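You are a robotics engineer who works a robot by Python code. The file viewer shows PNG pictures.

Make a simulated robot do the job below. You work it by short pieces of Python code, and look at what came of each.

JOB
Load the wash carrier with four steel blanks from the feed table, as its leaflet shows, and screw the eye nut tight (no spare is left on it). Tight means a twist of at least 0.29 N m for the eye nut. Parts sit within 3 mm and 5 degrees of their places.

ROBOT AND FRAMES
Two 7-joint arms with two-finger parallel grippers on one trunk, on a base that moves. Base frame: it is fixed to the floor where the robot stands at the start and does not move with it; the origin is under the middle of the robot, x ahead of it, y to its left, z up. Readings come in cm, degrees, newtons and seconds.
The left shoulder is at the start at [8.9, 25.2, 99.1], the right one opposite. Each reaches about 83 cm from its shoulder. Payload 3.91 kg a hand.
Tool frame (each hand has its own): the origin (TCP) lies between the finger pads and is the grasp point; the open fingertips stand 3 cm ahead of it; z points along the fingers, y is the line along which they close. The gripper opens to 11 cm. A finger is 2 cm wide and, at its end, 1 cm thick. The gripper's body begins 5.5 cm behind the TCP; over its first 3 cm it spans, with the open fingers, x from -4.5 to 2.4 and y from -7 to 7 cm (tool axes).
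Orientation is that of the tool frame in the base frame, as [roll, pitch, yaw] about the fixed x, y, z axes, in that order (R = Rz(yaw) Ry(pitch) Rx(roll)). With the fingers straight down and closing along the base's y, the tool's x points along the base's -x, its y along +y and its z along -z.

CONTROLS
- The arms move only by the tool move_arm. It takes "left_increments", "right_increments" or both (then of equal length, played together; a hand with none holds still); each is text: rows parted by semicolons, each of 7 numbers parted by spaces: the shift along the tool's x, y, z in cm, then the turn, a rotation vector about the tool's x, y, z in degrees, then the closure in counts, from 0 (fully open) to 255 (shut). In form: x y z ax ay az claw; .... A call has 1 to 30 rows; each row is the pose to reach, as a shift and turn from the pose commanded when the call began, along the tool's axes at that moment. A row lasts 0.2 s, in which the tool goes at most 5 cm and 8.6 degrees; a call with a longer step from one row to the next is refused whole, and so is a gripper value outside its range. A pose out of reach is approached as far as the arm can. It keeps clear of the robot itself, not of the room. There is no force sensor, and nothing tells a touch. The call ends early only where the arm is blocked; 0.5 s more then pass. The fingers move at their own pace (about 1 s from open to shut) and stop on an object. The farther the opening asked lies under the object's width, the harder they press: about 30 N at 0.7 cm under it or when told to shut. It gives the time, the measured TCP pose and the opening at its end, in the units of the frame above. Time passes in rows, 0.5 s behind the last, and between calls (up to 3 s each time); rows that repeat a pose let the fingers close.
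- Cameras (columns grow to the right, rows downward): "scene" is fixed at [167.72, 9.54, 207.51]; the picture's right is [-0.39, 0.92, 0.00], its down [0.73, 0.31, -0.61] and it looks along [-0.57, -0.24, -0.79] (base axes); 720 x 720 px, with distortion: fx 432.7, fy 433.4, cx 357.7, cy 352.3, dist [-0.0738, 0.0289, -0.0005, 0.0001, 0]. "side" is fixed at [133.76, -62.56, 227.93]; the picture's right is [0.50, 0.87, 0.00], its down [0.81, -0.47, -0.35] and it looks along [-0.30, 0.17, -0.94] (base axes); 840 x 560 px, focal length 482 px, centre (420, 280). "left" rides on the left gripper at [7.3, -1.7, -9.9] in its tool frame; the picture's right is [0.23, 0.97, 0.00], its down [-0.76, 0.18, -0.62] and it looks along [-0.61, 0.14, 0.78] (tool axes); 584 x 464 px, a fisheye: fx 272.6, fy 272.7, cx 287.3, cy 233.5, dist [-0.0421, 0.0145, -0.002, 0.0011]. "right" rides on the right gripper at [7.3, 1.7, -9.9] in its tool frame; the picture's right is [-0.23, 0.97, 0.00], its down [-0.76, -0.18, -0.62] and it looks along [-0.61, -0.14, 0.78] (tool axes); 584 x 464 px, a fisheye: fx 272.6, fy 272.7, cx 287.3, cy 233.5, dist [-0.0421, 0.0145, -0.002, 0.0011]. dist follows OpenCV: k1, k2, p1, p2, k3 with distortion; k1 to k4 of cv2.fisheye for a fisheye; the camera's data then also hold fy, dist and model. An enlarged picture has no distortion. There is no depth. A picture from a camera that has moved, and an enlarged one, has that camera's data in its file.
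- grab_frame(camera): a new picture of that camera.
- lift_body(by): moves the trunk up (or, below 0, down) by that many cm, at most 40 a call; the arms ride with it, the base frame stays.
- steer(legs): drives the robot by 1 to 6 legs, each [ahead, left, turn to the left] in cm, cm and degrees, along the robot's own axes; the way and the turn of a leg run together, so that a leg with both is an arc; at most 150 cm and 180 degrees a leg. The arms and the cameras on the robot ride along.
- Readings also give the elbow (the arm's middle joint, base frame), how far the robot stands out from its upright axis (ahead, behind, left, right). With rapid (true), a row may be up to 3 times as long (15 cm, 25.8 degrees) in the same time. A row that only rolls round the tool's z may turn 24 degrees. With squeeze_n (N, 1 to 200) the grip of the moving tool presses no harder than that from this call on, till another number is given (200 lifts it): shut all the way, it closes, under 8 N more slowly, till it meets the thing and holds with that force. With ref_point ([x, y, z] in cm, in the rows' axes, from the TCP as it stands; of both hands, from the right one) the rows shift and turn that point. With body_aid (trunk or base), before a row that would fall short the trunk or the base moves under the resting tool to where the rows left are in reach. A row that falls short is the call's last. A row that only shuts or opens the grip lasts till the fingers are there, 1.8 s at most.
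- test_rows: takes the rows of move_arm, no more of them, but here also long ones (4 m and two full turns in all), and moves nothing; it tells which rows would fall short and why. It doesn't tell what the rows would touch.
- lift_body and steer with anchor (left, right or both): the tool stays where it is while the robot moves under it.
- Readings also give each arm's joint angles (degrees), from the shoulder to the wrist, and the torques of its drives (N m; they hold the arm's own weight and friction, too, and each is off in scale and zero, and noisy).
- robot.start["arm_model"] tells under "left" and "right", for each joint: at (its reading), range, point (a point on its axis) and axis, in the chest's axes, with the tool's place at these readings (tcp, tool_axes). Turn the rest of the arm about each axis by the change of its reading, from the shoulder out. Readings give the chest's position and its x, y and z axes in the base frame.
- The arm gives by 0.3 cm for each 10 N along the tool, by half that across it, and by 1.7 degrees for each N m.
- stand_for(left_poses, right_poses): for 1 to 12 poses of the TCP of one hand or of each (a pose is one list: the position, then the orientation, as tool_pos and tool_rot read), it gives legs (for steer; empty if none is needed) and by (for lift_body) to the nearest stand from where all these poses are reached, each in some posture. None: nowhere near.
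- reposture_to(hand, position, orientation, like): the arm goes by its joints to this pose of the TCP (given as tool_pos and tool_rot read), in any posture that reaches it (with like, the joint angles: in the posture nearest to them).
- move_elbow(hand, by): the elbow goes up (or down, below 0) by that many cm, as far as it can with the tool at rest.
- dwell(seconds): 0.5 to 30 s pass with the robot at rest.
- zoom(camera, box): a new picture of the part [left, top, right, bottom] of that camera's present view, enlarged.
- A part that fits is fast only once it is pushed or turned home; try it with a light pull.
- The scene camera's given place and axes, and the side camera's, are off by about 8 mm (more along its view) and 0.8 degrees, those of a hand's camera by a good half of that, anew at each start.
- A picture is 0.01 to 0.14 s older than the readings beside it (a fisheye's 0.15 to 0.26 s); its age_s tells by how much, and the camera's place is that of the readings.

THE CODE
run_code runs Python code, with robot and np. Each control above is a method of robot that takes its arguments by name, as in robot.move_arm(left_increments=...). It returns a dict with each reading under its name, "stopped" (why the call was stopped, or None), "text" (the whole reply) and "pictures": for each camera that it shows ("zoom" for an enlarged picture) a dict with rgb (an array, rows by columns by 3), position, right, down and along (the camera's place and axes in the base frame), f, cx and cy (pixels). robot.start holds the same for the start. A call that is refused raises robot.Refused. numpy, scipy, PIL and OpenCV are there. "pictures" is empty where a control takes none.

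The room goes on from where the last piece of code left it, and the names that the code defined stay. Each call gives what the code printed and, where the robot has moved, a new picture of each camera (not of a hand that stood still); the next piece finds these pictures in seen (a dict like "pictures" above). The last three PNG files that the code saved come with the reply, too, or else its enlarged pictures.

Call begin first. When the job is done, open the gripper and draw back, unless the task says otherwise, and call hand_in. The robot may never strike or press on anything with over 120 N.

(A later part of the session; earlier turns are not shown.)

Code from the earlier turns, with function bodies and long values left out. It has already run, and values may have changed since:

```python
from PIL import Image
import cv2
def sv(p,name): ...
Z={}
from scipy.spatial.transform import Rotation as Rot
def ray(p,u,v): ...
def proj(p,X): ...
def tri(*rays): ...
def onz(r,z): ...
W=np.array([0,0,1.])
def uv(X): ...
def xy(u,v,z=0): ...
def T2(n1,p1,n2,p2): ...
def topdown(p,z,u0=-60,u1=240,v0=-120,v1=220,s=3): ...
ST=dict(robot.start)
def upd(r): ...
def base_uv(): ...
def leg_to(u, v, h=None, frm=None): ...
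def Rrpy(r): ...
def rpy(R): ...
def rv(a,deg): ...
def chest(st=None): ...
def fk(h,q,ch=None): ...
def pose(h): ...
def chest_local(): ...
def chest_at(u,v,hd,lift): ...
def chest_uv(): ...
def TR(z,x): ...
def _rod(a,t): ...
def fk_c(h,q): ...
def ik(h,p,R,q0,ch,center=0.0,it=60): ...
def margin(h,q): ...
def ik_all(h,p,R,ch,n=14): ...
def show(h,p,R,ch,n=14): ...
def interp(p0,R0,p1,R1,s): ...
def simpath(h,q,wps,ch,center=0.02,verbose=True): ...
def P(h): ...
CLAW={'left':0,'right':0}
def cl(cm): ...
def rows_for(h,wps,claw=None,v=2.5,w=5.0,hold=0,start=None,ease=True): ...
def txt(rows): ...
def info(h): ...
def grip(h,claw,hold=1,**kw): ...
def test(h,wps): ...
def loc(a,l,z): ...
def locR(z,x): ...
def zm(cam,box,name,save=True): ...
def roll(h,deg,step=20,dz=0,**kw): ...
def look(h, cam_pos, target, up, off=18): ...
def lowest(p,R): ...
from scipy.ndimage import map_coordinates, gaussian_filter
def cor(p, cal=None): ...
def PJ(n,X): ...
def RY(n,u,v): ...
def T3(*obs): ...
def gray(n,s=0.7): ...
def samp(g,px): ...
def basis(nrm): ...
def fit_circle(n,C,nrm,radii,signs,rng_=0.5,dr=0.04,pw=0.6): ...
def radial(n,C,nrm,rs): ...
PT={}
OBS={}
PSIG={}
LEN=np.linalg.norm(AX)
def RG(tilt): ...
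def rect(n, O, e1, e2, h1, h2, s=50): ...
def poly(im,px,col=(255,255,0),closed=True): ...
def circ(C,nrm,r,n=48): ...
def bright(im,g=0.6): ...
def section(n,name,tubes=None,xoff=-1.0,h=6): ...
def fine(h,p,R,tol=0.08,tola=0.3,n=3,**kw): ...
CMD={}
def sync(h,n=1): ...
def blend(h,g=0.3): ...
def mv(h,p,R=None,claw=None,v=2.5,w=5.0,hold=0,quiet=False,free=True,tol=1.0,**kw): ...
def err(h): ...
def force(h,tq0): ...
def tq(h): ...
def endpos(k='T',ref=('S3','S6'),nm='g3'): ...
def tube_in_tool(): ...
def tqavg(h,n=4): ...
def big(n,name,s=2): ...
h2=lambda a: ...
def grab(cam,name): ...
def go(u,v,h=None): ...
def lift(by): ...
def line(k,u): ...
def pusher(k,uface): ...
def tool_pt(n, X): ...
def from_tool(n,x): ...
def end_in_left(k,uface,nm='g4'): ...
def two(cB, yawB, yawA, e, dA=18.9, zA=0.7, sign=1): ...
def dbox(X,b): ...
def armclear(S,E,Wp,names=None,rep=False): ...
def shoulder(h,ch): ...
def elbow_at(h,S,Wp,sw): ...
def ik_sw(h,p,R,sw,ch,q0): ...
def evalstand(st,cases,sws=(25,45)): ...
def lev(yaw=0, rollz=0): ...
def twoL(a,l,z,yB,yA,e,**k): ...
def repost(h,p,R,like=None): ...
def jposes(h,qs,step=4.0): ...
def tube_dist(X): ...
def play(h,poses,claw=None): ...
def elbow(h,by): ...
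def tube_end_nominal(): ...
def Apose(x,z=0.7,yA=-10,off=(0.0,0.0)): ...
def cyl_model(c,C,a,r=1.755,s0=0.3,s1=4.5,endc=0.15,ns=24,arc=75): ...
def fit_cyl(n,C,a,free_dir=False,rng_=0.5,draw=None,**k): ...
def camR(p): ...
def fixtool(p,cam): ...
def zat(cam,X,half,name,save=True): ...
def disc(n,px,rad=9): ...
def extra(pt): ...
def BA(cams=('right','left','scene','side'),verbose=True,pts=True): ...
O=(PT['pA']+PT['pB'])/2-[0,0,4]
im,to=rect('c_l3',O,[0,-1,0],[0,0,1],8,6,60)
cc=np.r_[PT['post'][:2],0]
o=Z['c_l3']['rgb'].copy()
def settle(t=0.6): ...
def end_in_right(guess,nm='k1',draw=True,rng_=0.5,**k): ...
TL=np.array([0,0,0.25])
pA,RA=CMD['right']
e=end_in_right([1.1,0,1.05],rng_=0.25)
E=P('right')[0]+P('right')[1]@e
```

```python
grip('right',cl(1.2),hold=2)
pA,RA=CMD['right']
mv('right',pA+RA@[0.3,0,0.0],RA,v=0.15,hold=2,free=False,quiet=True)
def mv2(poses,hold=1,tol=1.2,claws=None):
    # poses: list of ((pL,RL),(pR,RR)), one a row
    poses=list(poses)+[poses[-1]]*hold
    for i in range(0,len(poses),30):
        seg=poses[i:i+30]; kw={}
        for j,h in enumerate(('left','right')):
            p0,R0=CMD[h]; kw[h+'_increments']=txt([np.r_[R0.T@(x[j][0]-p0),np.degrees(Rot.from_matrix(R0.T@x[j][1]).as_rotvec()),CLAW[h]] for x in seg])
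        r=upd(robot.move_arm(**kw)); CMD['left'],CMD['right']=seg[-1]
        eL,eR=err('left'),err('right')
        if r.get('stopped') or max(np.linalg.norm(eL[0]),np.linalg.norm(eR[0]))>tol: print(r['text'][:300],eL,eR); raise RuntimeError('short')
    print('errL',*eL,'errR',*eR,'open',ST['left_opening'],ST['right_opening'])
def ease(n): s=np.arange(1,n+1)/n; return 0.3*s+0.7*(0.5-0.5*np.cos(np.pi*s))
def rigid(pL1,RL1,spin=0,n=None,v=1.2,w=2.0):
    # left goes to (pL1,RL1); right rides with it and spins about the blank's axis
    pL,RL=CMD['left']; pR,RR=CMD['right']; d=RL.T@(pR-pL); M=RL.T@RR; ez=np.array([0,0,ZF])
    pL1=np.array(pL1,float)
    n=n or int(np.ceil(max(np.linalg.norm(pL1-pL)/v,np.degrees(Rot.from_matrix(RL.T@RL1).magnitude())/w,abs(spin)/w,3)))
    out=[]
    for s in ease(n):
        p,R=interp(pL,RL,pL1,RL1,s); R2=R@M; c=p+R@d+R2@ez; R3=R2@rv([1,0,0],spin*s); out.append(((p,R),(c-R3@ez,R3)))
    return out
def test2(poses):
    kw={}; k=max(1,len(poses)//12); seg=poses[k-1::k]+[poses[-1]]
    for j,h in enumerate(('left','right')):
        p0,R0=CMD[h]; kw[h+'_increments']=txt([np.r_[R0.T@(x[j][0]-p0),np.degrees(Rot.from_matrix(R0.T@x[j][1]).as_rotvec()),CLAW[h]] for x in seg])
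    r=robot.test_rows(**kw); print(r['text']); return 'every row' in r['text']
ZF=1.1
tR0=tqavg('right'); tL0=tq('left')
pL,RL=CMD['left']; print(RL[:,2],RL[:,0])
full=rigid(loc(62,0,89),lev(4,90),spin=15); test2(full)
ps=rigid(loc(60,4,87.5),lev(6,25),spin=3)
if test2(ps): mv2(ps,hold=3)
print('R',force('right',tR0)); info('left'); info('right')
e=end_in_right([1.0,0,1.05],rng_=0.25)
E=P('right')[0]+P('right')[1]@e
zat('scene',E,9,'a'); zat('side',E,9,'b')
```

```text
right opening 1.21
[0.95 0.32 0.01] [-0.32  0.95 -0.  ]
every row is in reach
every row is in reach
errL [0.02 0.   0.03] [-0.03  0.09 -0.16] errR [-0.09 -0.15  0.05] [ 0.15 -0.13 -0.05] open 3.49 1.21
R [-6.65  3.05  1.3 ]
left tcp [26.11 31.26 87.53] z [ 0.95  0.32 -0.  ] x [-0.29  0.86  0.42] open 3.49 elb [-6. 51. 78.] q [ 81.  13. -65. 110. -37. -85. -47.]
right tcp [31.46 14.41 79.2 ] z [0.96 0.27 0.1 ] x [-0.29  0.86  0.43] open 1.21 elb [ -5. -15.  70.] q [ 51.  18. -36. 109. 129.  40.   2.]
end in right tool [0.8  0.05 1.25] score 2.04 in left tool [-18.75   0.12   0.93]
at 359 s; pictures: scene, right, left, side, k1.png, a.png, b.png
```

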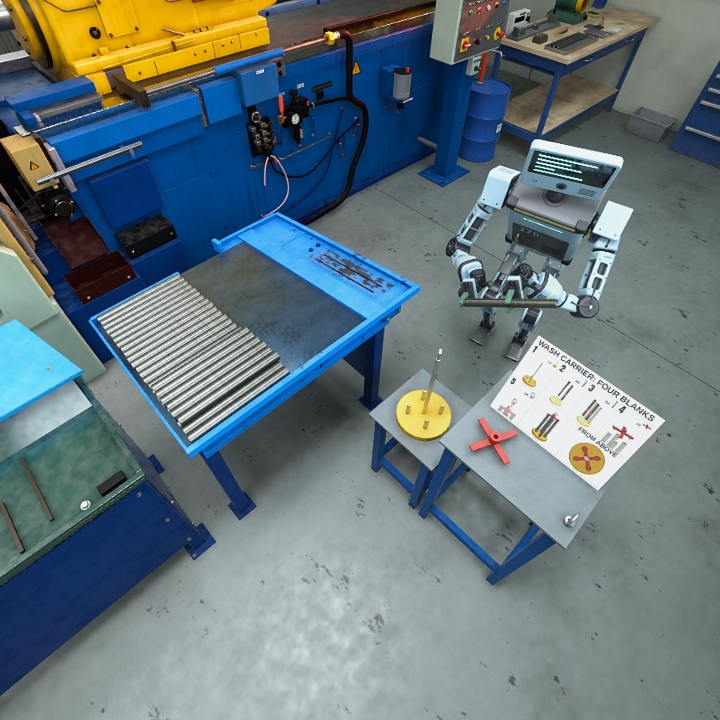

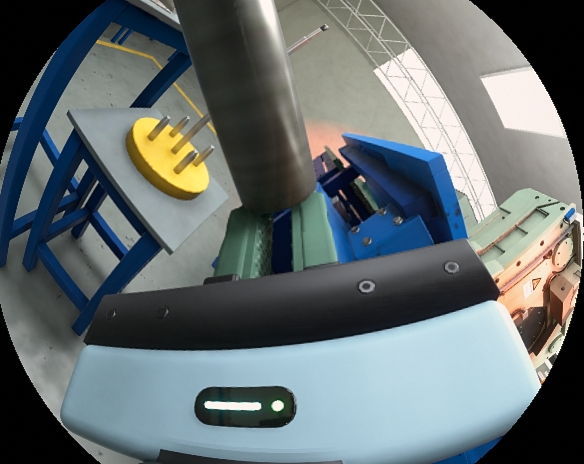

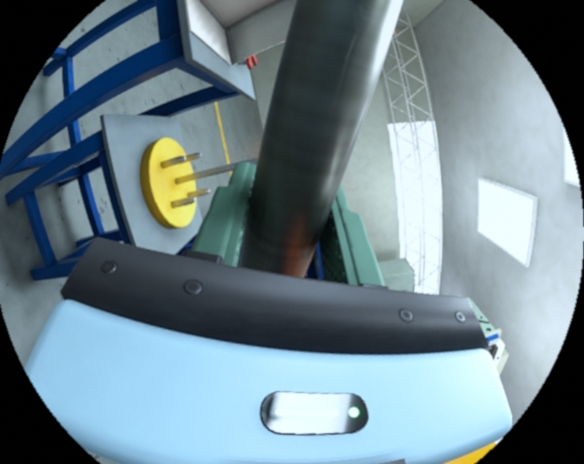

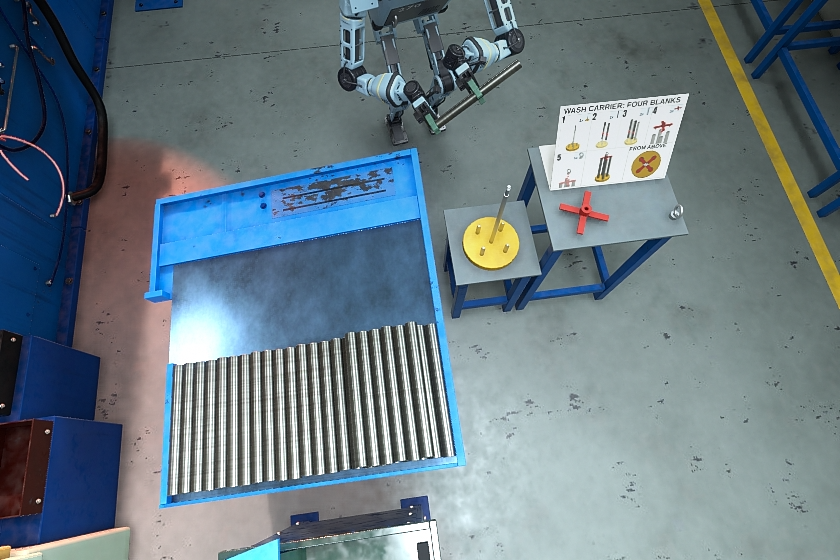

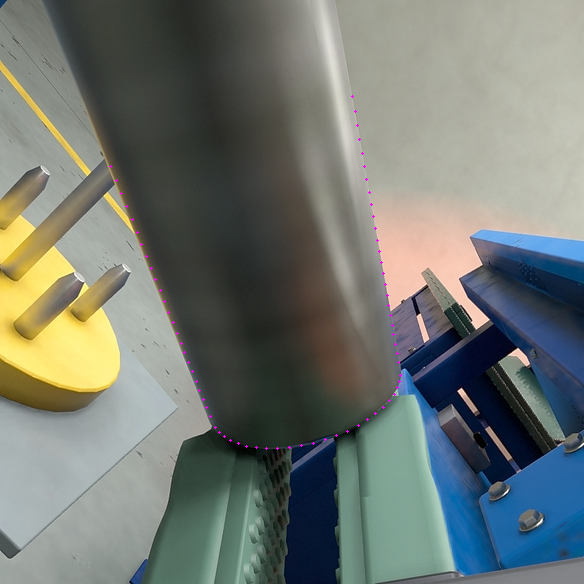

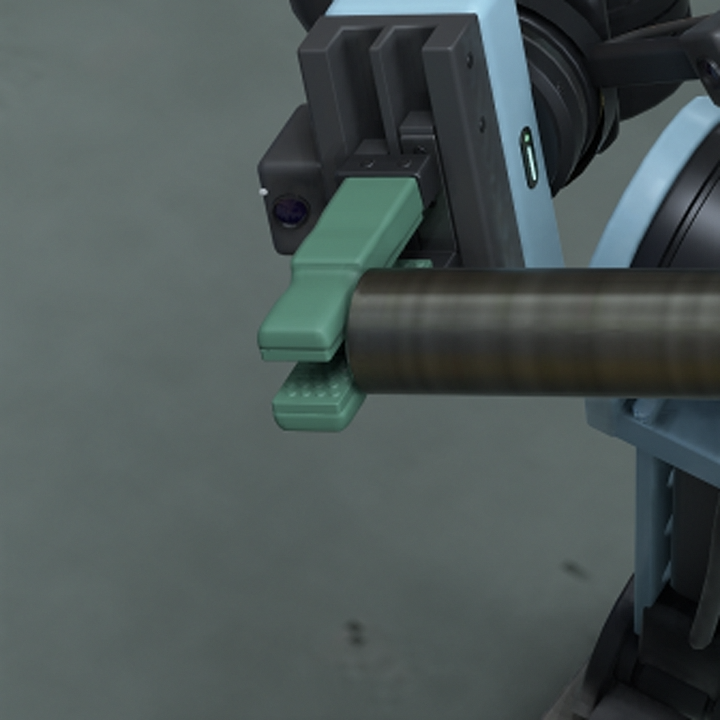

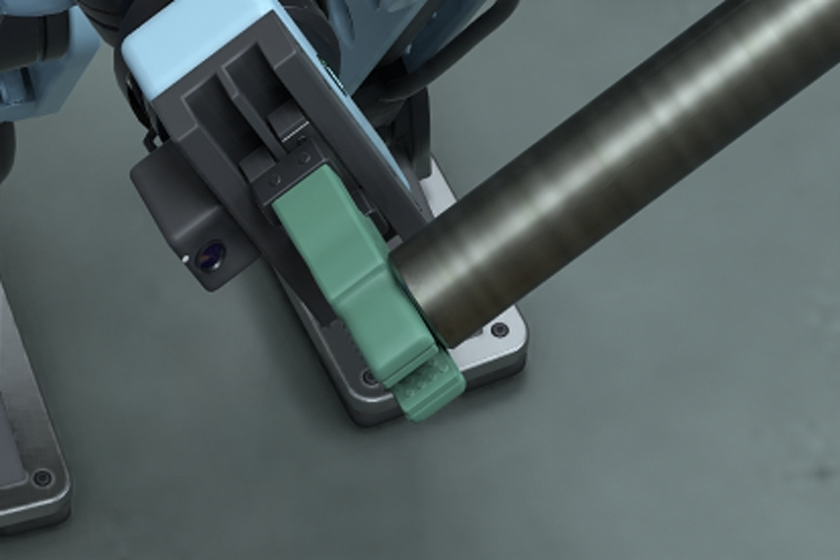

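```python
ps=rigid(loc(61,2,88),lev(5,55),spin=5)
mv2(ps,hold=3)
e=end_in_right([0.85,0,1.15],rng_=0.25)
if abs(e[1])<0.6 and 0.3<e[2]<1.9 and e[0]<1.2:
    ps=rigid(loc(62,0,89),lev(4,90),spin=7)
    mv2(ps,hold=3)
    e=end_in_right([0.85,e[1],e[2]],rng_=0.25)
info('left'); info('right')
E=P('right')[0]+P('right')[1]@e
zat('scene',E+[0,0,14],24,'a'); zat('side',E,9,'b')
```

```text
errL [0.1  0.03 0.32] [-0.08 -0.09  0.12] errR [ 0.08 -0.29 -0.48] [-0.16  0.2  -0.03] open 3.49 1.22
end in right tool [0.78 0.09 1.17] score 2.38 in left tool [-19.51  -0.18   0.78]
errL [ 0.14 -0.28  0.59] [-0.37 -0.34  0.1 ] errR [-0.17 -0.07 -0.44] [-0.5   0.02 -0.05] open 3.49 1.23
end in right tool [0.72 0.16 1.1 ] score 2.15 in left tool [-19.77  -0.31   0.59]
left tcp [29.07 27.52 89.59] z [0.96 0.29 0.  ] x [-0.01  0.01  1.  ] open 3.49 elb [-0. 51. 87.] q [100.  11. -81. 103. -24. -92. -98.]
right tcp [28.58 27.59 69.11] z [ 0.93  0.38 -0.01] x [0.01 0.01 1.  ] open 1.23 elb [-13.   1.  69.] q [ 42. -13. -24.  86. 105.  17.  65.]
at 367 s; pictures: scene, right, left, side, k1.png, a.png, b.png
```

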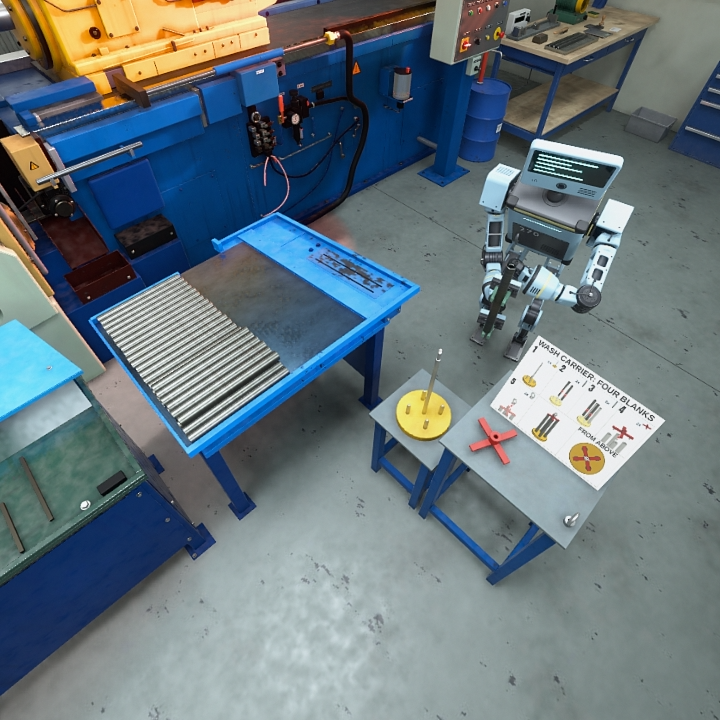

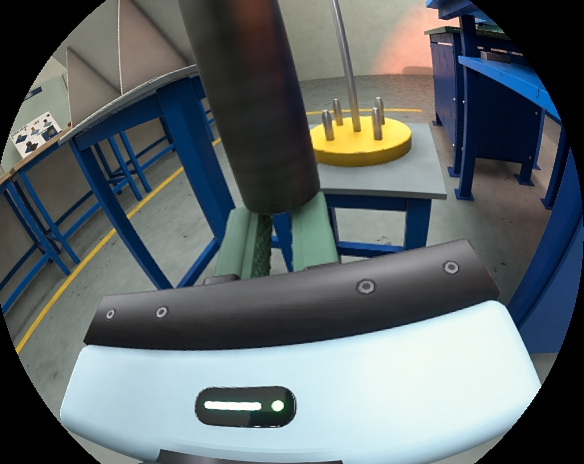

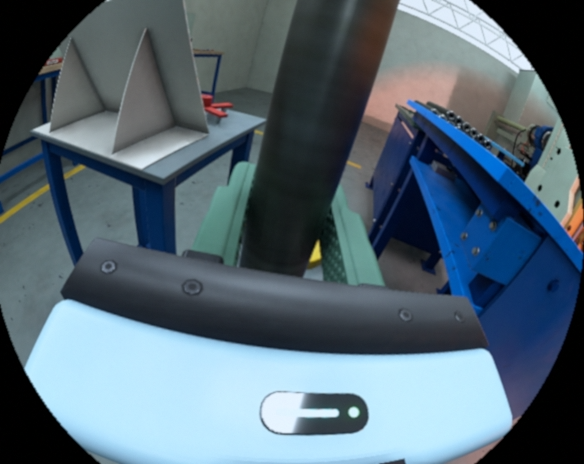

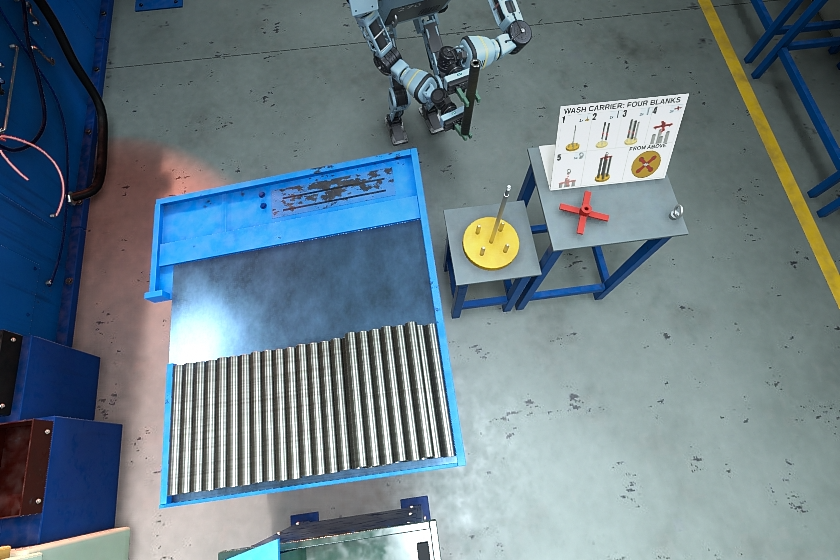

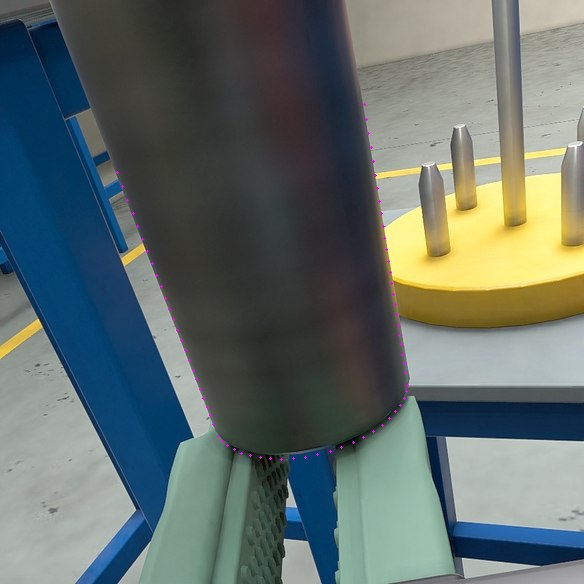

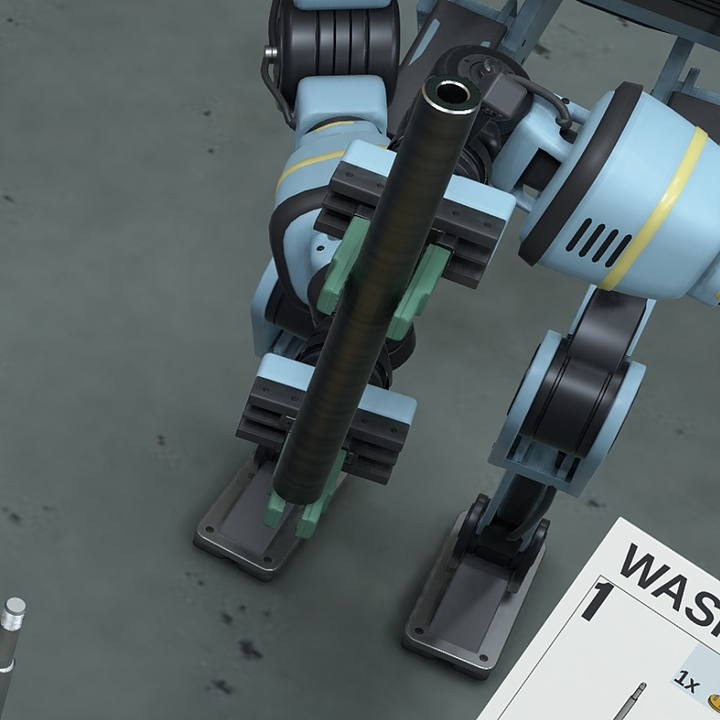

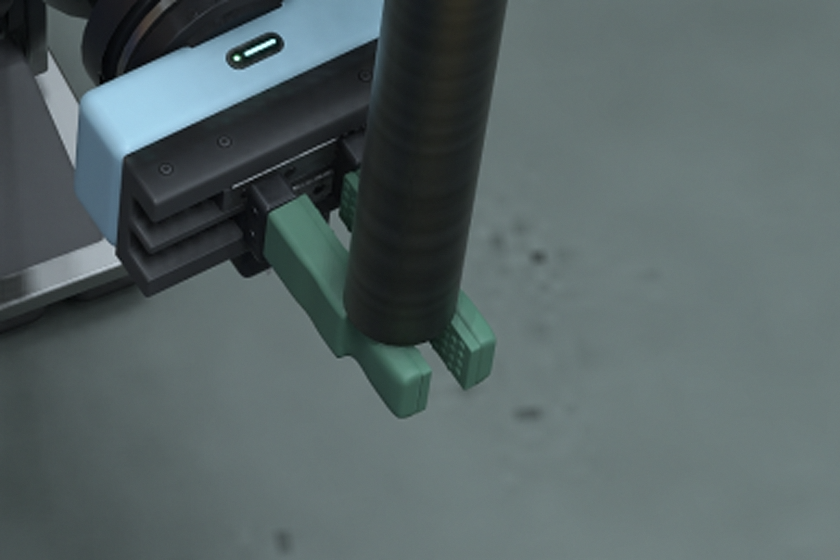

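```python
def go2(u,v,h=None):
    # keeps the commanded-minus-measured offsets (load sag) over a walk
    off={k:(P(k)[1].T@(CMD[k][0]-P(k)[0])) for k in CMD}
    r=upd(robot.steer(legs=leg_to(u,v,h))); settle(1.0)
    for k in CMD:
        p,R=P(k); CMD[k]=(p+R@off[k],R)
    print('base uv',np.round(base_uv(),1)); return r
go2(-16,14.5)
e=end_in_right([0.8,0.1,1.1],rng_=0.25)
zat('right',(72,32,62),10,'c_r4',save=False)
if abs(e[1])<0.6 and 0.4<e[2]<1.8:
    go2(-2,14.5)
    e=end_in_right([0.8,0.1,1.1],rng_=0.25)
    zat('right',(72,32,62),10,'c_r5')
info('left'); info('right')
```

```text
base uv [-15.8  14.5  12.8]
end in right tool [0.65 0.18 1.14] score 2.34 in left tool [-19.86  -0.31   0.57]
base uv [-2.2 14.6 12.7]
end in right tool [0.75 0.15 1.13] score 2.20 in left tool [-19.97  -0.12   0.62]
left tcp [58.29 28.   89.68] z [0.96 0.29 0.01] x [-0.01  0.01  1.  ] open 3.49 elb [29. 51. 86.] q [100.  11. -81. 103. -24. -92. -98.]
right tcp [57.88 27.91 68.97] z [ 0.93  0.37 -0.01] x [0.01 0.01 1.  ] open 1.23 elb [16.  2. 68.] q [ 42. -13. -24.  86. 105.  17.  65.]
at 372 s; pictures: scene, right, left, side, k1.png, c_r5.png
```

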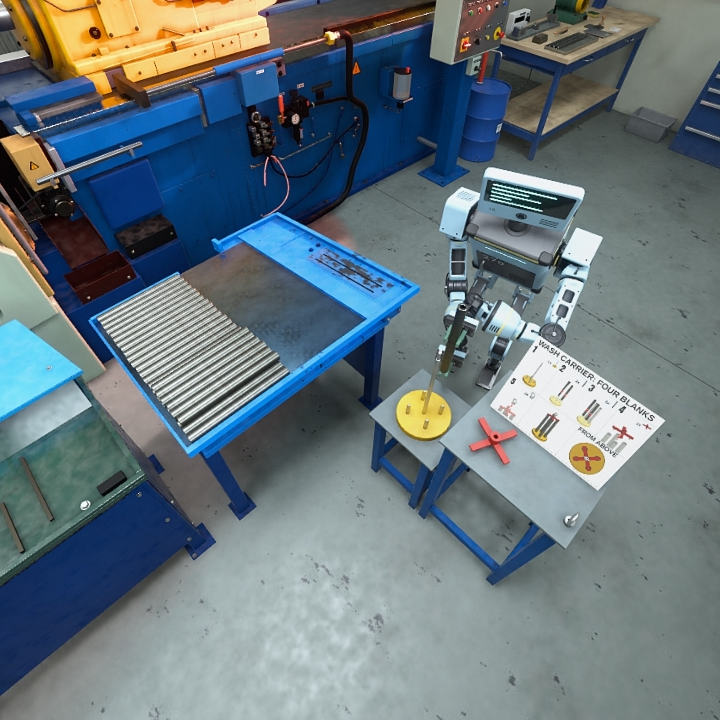

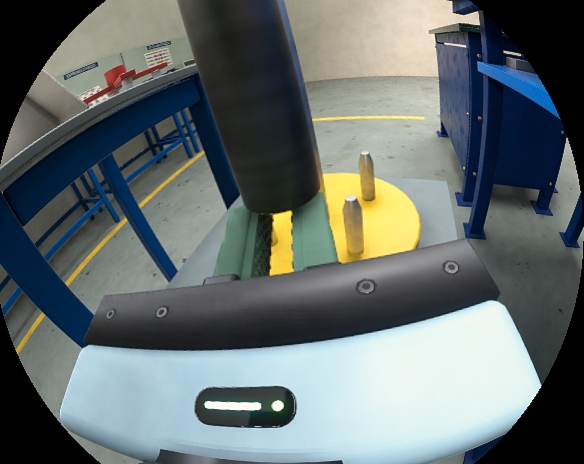

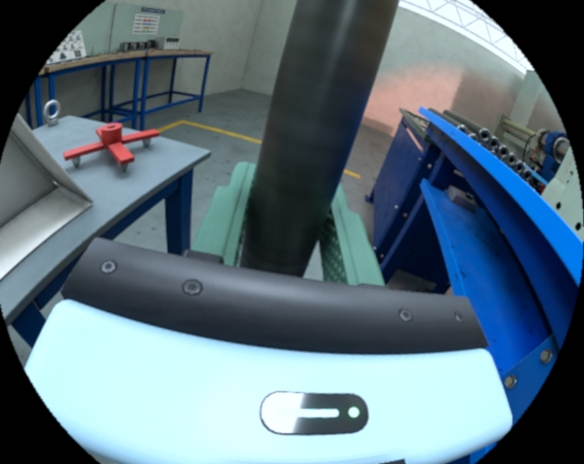

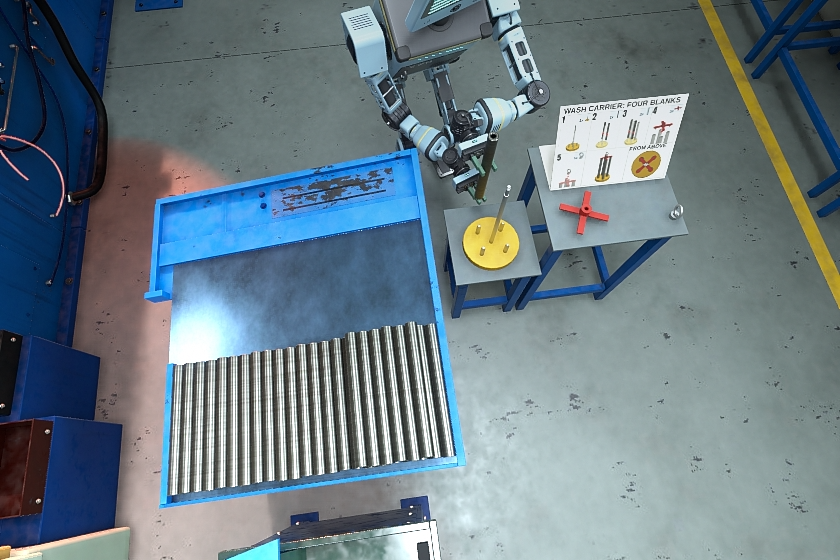

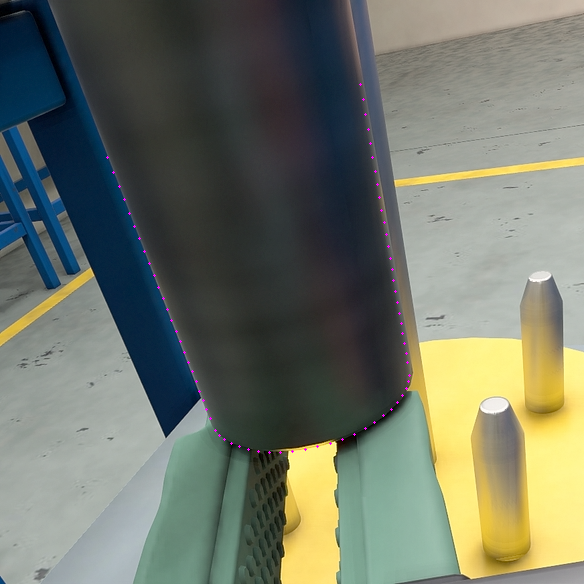

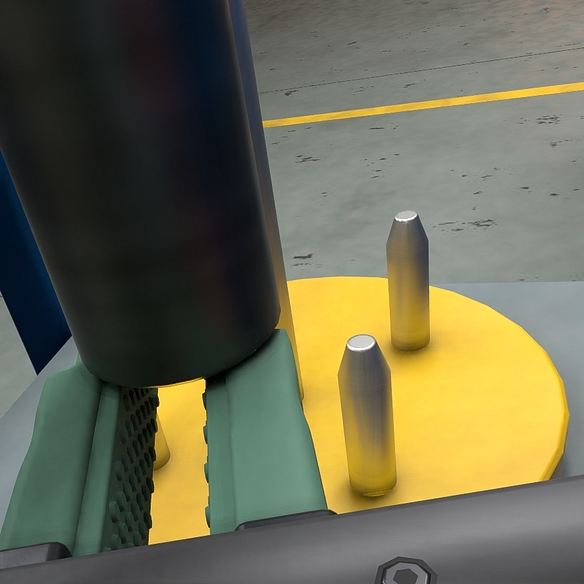

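```python
def add_pegs(n,keys,rng_=0.8,show=True):
    o=Z[n]['rgb'].copy()
    for k in keys:
        g=PJ(n,PT[k])[0]
        # the tip is a small bright disc: search round the prediction in the picture
        im=Z[n]['rgb'].astype(float); gm=gaussian_filter(im.min(2),1.5); r=18
        x0,y0=int(g[0])-r,int(g[1])-r; w=gm[y0:y0+2*r,x0:x0+2*r]; iy,ix=np.unravel_index(w.argmax(),w.shape)
        px,C,s=fit_circle(n,onz(RY(n,x0+ix,y0+iy),PT[k][2]),W,[0.42],[-1],rng_,dr=0.05)
        OBS[(n,k)]=px; print(n,k,px,'pred',g,C-PT[k]); poly(o,PJ(n,circ(C,W,0.42)),(255,0,0))
    PSIG[n]=0.7
    if show: Image.fromarray(cv2.resize(o,None,fx=1.5,fy=1.5)).save(n+'.png')
add_pegs('c_r4',['pA','pD']); add_pegs('c_r5',['pA','pD'])
```

```text
c_r4 pA [351.29 331.69] pred [334.44 321.87] [-1.02 -0.69  0.  ]
c_r4 pD [381.27 247.05] pred [366.82 237.31] [-1.51 -0.73  0.  ]
c_r5 pA [360.04 343.2 ] pred [342.37 339.41] [-0.19 -0.58  0.  ]
c_r5 pD [405.26 215.82] pred [391.39 211.02] [-0.52 -0.61  0.  ]
at 372 s; pictures: c_r4.png, c_r5.png
```

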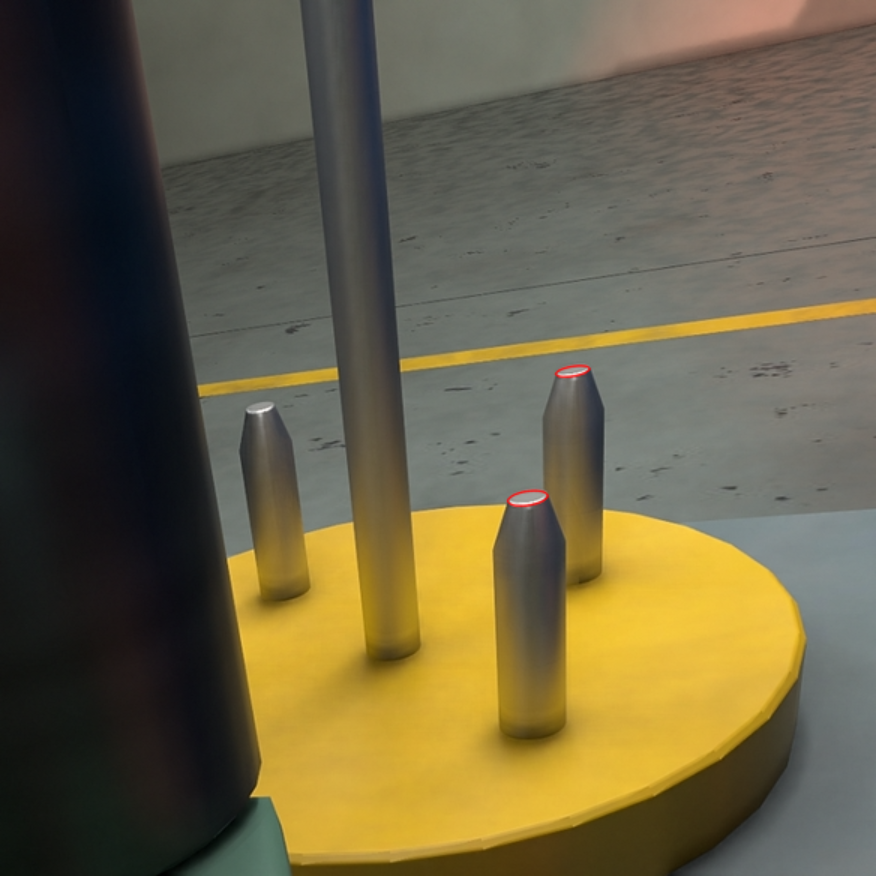

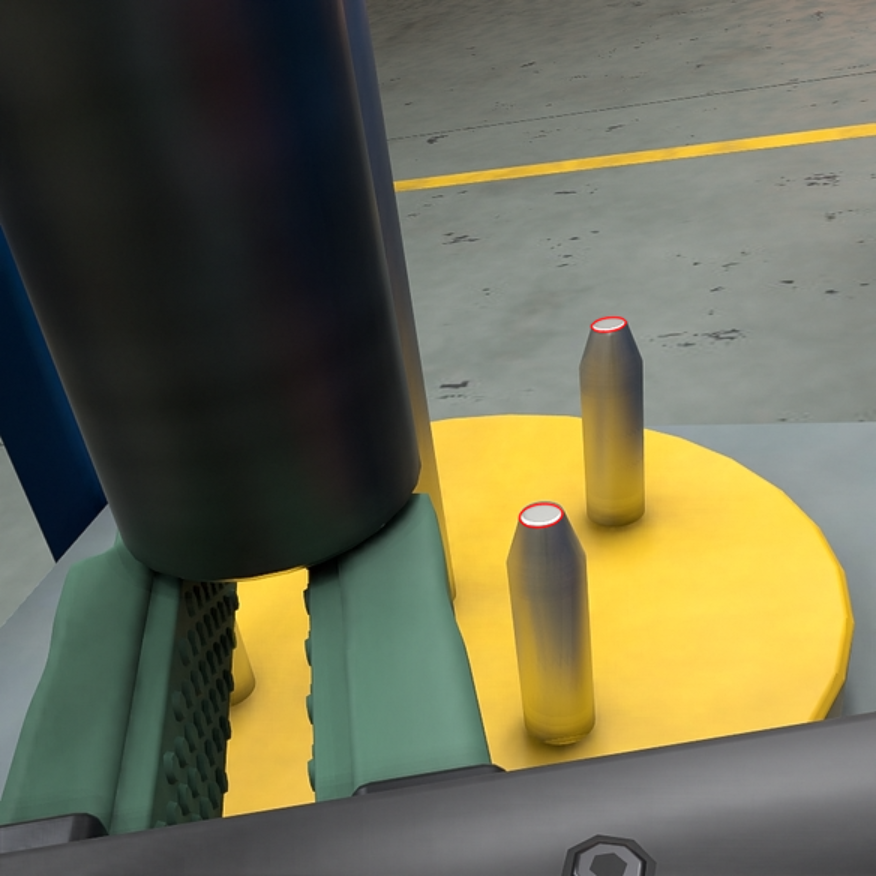

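```python
for key in [k for k in OBS if k[0] in('c_r3','c_l3')]: del OBS[key]
OBS[('c_r4','pC')]=fit_circle('c_r4',onz(RY('c_r4',260/1.5,408/1.5),PT['pC'][2]),W,[0.42],[-1],0.6,dr=0.05)[0]
def shift2(d,v=0.6,hold=3):
    pL,RL=CMD['left']; ps=rigid(pL+np.array(d,float),RL,v=v); mv2(ps,hold=hold)
ps=rigid(CMD['left'][0]+[4,-2,-1.5],CMD['left'][1]); print(test2(ps))
shift2([3,-2,-1.5])
for k in('pA','pB','pC','pD'): PT[k]=PT[k]+[0,-0.6,-0.2]
zat('right',(70,28,62),8,'c_r6',save=False); add_pegs('c_r6',['pD'])
info('left'); info('right')
```

```text
every row is in reach
True
errL [-0.03 -0.29  0.59] [ 0.09  0.06 -0.1 ] errR [-0.3  -0.01 -0.48] [ 0.03  0.04 -0.  ] open 3.49 1.23
c_r6 pD [330.34 150.07] pred [332.86 153.41] [0.29 0.15 0.  ]
left tcp [61.12 25.99 88.18] z [0.96 0.29 0.  ] x [-0.01  0.    1.  ] open 3.49 elb [30. 48. 86.] q [100.   6. -82.  93. -25. -87. -96.]
right tcp [60.75 25.96 67.43] z [ 0.93  0.37 -0.01] x [0.01 0.01 1.  ] open 1.23 elb [19. -0. 68.] q [ 46.  -9. -24.  81. 102.  16.  74.]
at 374 s; pictures: scene, right, left, side, c_r6.png
```

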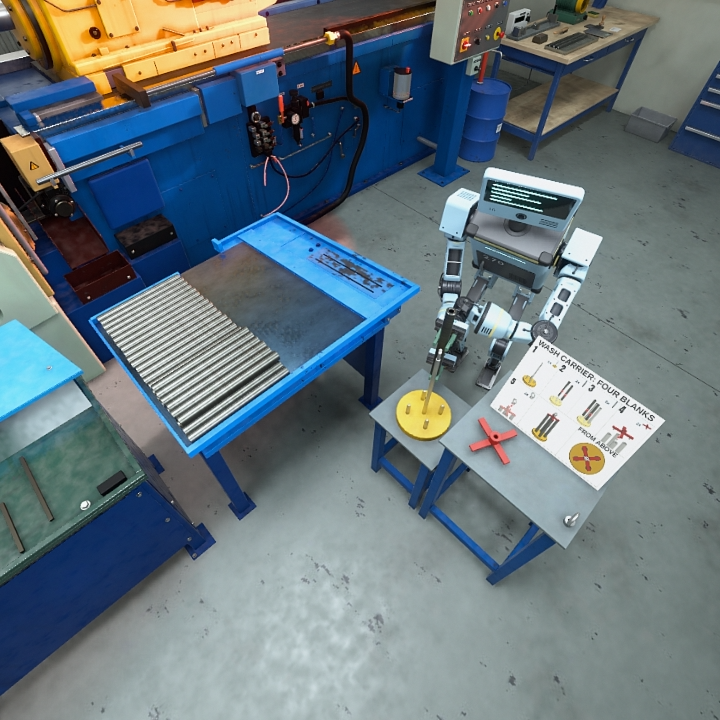

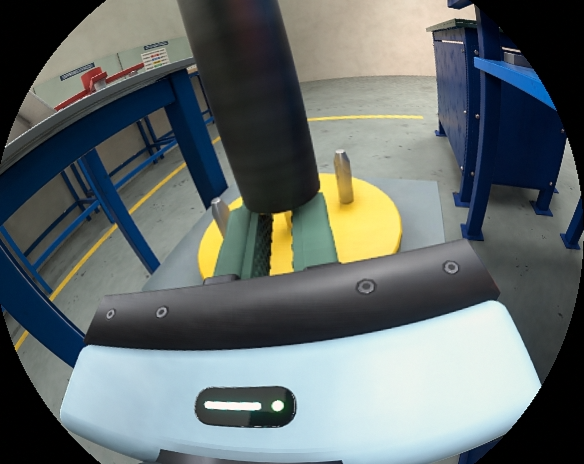

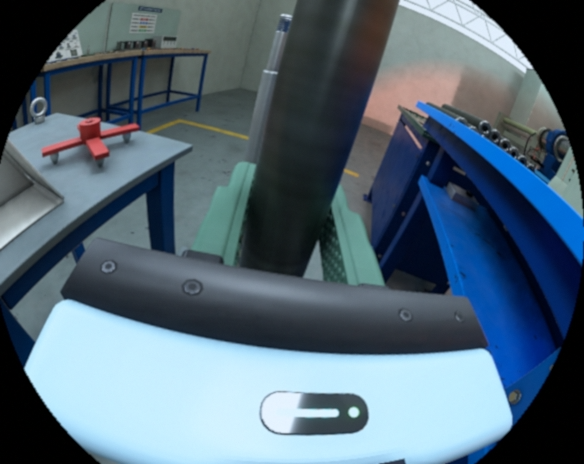

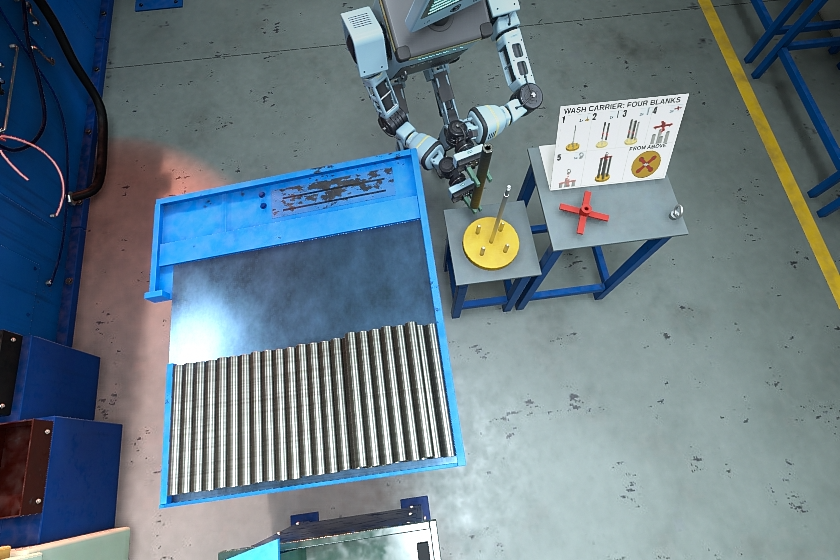

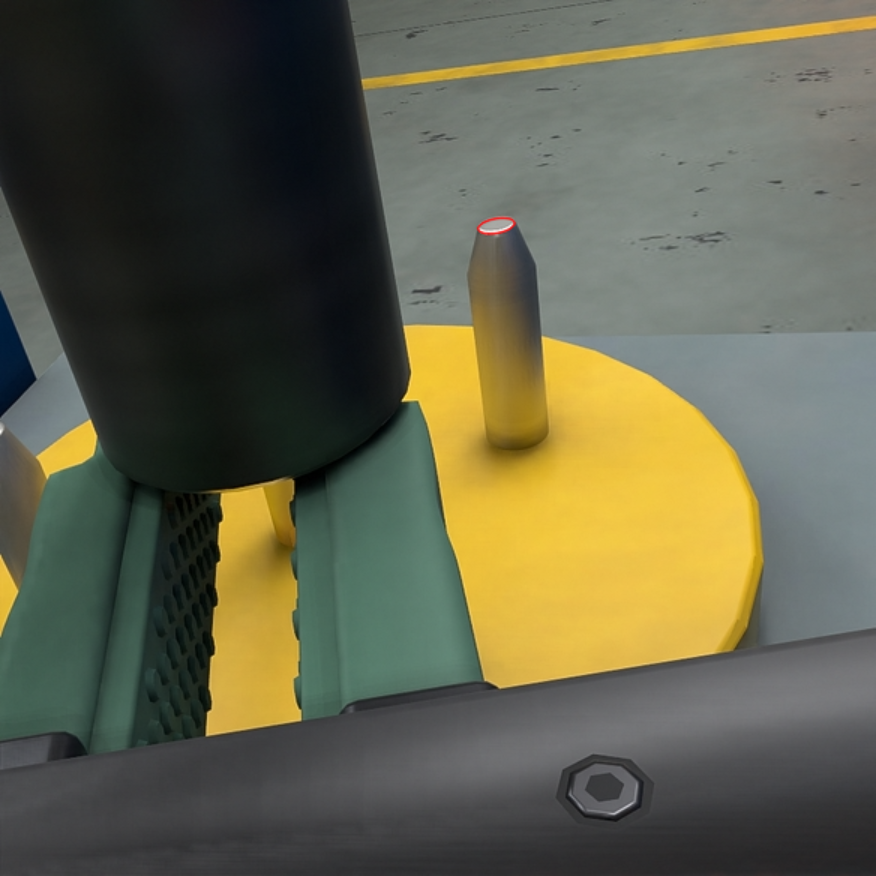

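```python
zat('right',PT['pB'],5,'c_r7',save=False); add_pegs('c_r7',['pB'],show=False)
BA(pts=('pA','pB','pC','pD','post','S1','S1f'))
grip('right',cl(1.95),hold=2); settle()
e=end_in_right([0.8,0.1,1.1],rng_=0.25,draw=False)
def tube_fixed(E,top,tag='t',draw=True):
    # top bore from both fixed cameras; foot from the outline
    rays=[];ims=[]
    for cam in('scene','side'):
        n=tag+cam; zat(cam,top,7,n,save=False)
        px,C,s=fit_circle(n,top,W,[1.07,1.61],[-1,1],1.2,dr=0.07); rays.append(RY(n,*px))
        o=Z[n]['rgb'].copy(); poly(o,PJ(n,circ(C,W,1.61)),(255,0,0)); ims.append(o[:560])
    T,res=tri(*rays)
    if draw: Image.fromarray(np.concatenate(ims,1)).save(tag+'.png')
    return T,res
E=P('right')[0]+P('right')[1]@e; print('foot',E)
T,res=tube_fixed(E,E+[0,0,LEN]); print('top',T,res,'top-foot',T-E)
```

```text
c_r7 pB [302.16 278.38] pred [296.15 293.42] [0.49 0.19 0.  ]
c_r4 rms px 0.14 [ 0.08 -0.03  0.03  0.04  0.1  -0.02]
c_r5 rms px 0.08 [ 0.04 -0.    0.02 -0.    0.04 -0.  ]
c_r6 rms px 0.14 [-0.04  0.03 -0.02 -0.03 -0.05 -0.01]
c_r7 rms px 0.1 [-0.07  0.   -0.04  0.01 -0.06 -0.02]
c_sc rms px 0.09 
c_si rms px 0.08 
ev0 rms px 0.09 [ 0.01 -0.01  0.02  0.05  0.04 -0.11]
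ev1 rms px 0.07 [-0.    0.02 -0.   -0.02 -0.01 -0.04]
ev2 rms px 0.08 [-0.05 -0.03  0.04  0.05 -0.05 -0.06]
ev3 rms px 0.12 [ 0.02  0.03 -0.05 -0.09  0.03  0.06]
ev4 rms px 0.15 [ 0.   -0.01 -0.01 -0.03 -0.02  0.34]
fv0 rms px 0.12 [ 0.03  0.   -0.02  0.02  0.03 -0.02]
fv1 rms px 0.08 [-0.01  0.06 -0.03 -0.08 -0.01 -0.02]
fv2 rms px 0.1 [-0.04 -0.03  0.06  0.01 -0.02 -0.04]
fv3 rms px 0.09 [-0.01 -0.01  0.05  0.04  0.01 -0.04]
fv4 rms px 0.1 [ 0.01 -0.01 -0.06  0.01  0.    0.14]
right [-0.46  0.03 -0.02 -0.4   0.06 -0.14] sd [0.11 0.09 0.22 0.13 0.13 0.16]
left [-0.55  0.16  0.04 -0.07  0.2  -0.14] sd [0.11 0.08 0.21 0.13 0.13 0.2 ]
scene [ 0.47  0.19 -0.1   0.72 -0.05  0.56] sd [0.72 0.38 0.66 0.06 0.22 0.22]
side [-0.12  0.11  0.    0.07  0.23 -0.23] sd [0.59 0.59 0.68 0.16 0.14 0.25]
S1 [111.33  -4.16  96.38] sd [0.11 0.07 0.1 ]
S1f [147.17  -3.87  96.36] sd [0.1  0.07 0.11]
pA [67.7  27.14 63.65] sd [0.24 0.11 0.12]
pB [67.7  36.3  63.65] sd [0.23 0.13 0.12]
pC [76.86 36.29 63.65] sd [0.25 0.13 0.12]
pD [76.85 27.14 63.65] sd [0.25 0.11 0.12]
post [72.28 31.72 98.15] sd [0.24 0.12 0.21]
right opening 1.73
end in right tool [0.88 0.11 0.85] score 2.29 in left tool [-19.78  -0.17   0.44]
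foot [61.6  26.21 68.39]
top [ 61.64  25.96 103.97] [0.32, 0.32] top-foot [ 0.03 -0.25 35.58]
at 376 s; pictures: scene, right, side, t.png
```

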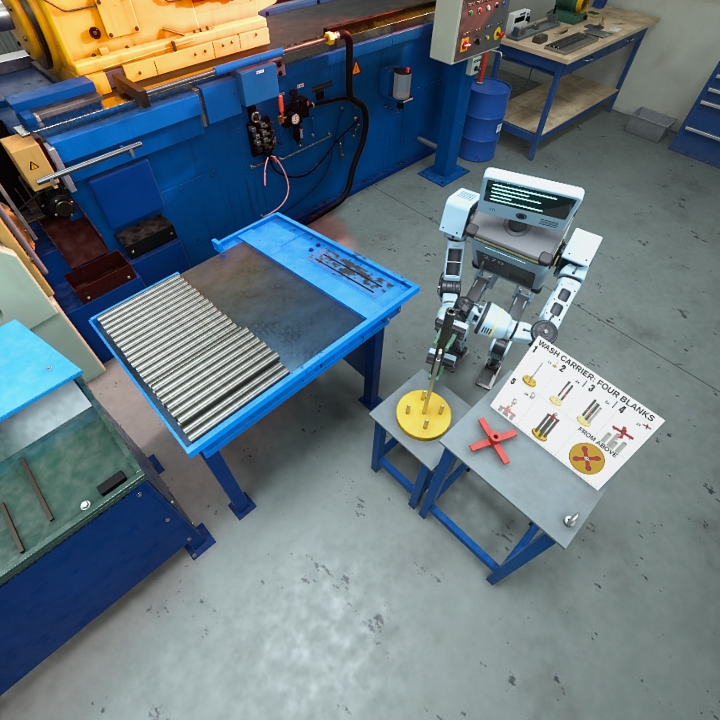

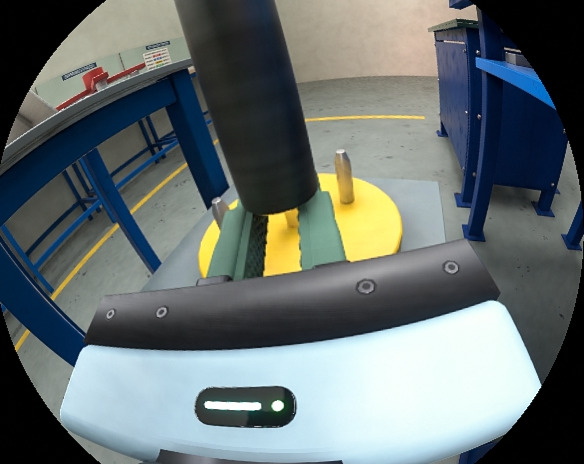

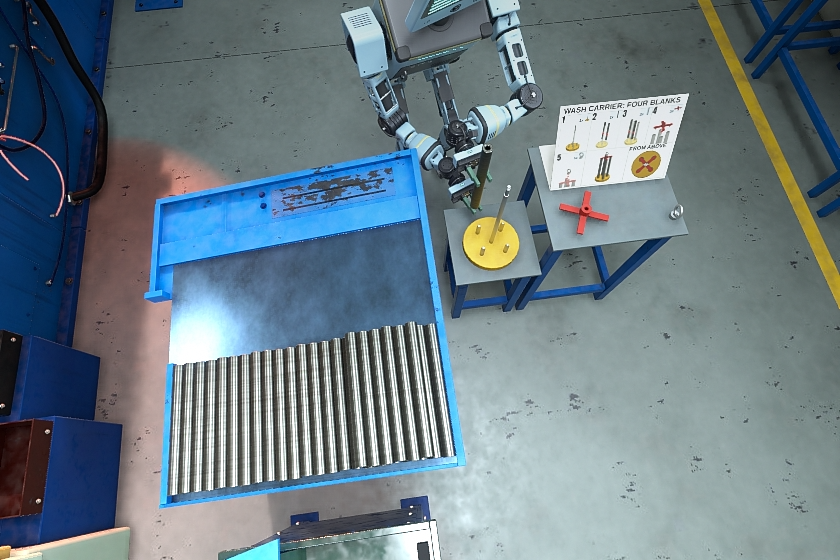

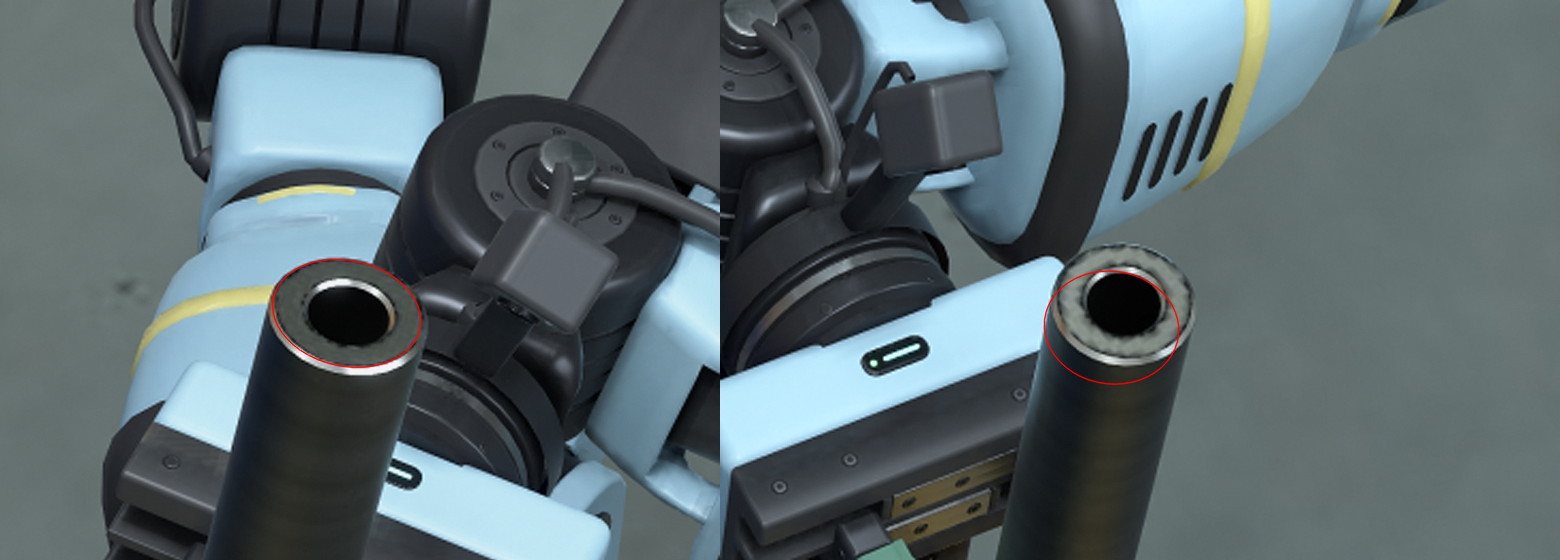

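```python
grip('right',cl(2.3),hold=2); settle()
e=end_in_right([0.85,0.1,0.9],rng_=0.25,draw=False)
def foot(): 
    p,R=P('right'); return p+R@e
tgt=PT['pA']+[0,0,3.0]; d=tgt-foot(); print(d)
ps=rigid(CMD['left'][0]+d+[0,0,-4.8],CMD['left'][1]); test2(ps)
shift2([d[0],d[1],0]); shift2([0,0,d[2]])
e=end_in_right(e,rng_=0.2,draw=False); print('foot',foot(),'peg',PT['pA'])
zat('right',PT['pA']+[0,0,1.5],4,'m0',save=False); zat('scene',PT['pA']+[0,0,1],7,'m1',save=False); zat('side',PT['pA']+[0,0,1],7,'m2',save=False)
def overlay(ns,circles,name,H=560):
    ims=[]
    for n in ns:
        o=bright(Z[n]['rgb'],0.8).copy()
        for C,r,col in circles: poly(o,PJ(n,circ(C,W,r)),col)
        h=o.shape[0]; o=o[(h-H)//2:(h-H)//2+H]; w=o.shape[1]; ims.append(o[:,(w-580)//2:(w-580)//2+580])
    Image.fromarray(np.concatenate(ims,1)).save(name+'.png')
overlay(['m0','m1','m2'],[(foot(),1.68,(255,0,255)),(PT['pA'],0.42,(255,0,0)),(PT['pA']-[0,0,5.9],0.82,(255,0,0))],'m')
info('left');info('right')
```

```text
right opening 2.08
end in right tool [0.84 0.07 0.86] score 2.34 in left tool [-19.91  -0.13   0.39]
[ 6.15  0.9  -1.61]
every row is in reach
errL [ 0.17 -0.17  0.56] [0.2  0.12 0.  ] errR [-0.42  0.11 -0.57] [0.23 0.17 0.3 ] open 3.49 2.09
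errL [ 0.13 -0.11  0.46] [ 0.2   0.12 -0.1 ] errR [-0.35  0.12 -0.48] [ 0.3  -0.02  0.3 ] open 3.49 2.09
end in right tool [0.82 0.05 0.88] score 2.31 in left tool [-19.8   -0.19   0.23]
foot [67.69 27.28 66.64] peg [67.7  27.14 63.65]
left tcp [67.43 27.07 86.44] z [0.96 0.29 0.  ] x [-0.  0.  1.] open 3.49 elb [31. 46. 87.] q [101.   2. -81.  76. -26. -76. -91.]
right tcp [66.85 26.99 65.83] z [ 0.93  0.38 -0.01] x [0. 0. 1.] open 2.09 elb [26.  1. 71.] q [ 59.  -7. -26.  63.  84.  18. 101.]
at 381 s; pictures: scene, right, left, side, m.png
```

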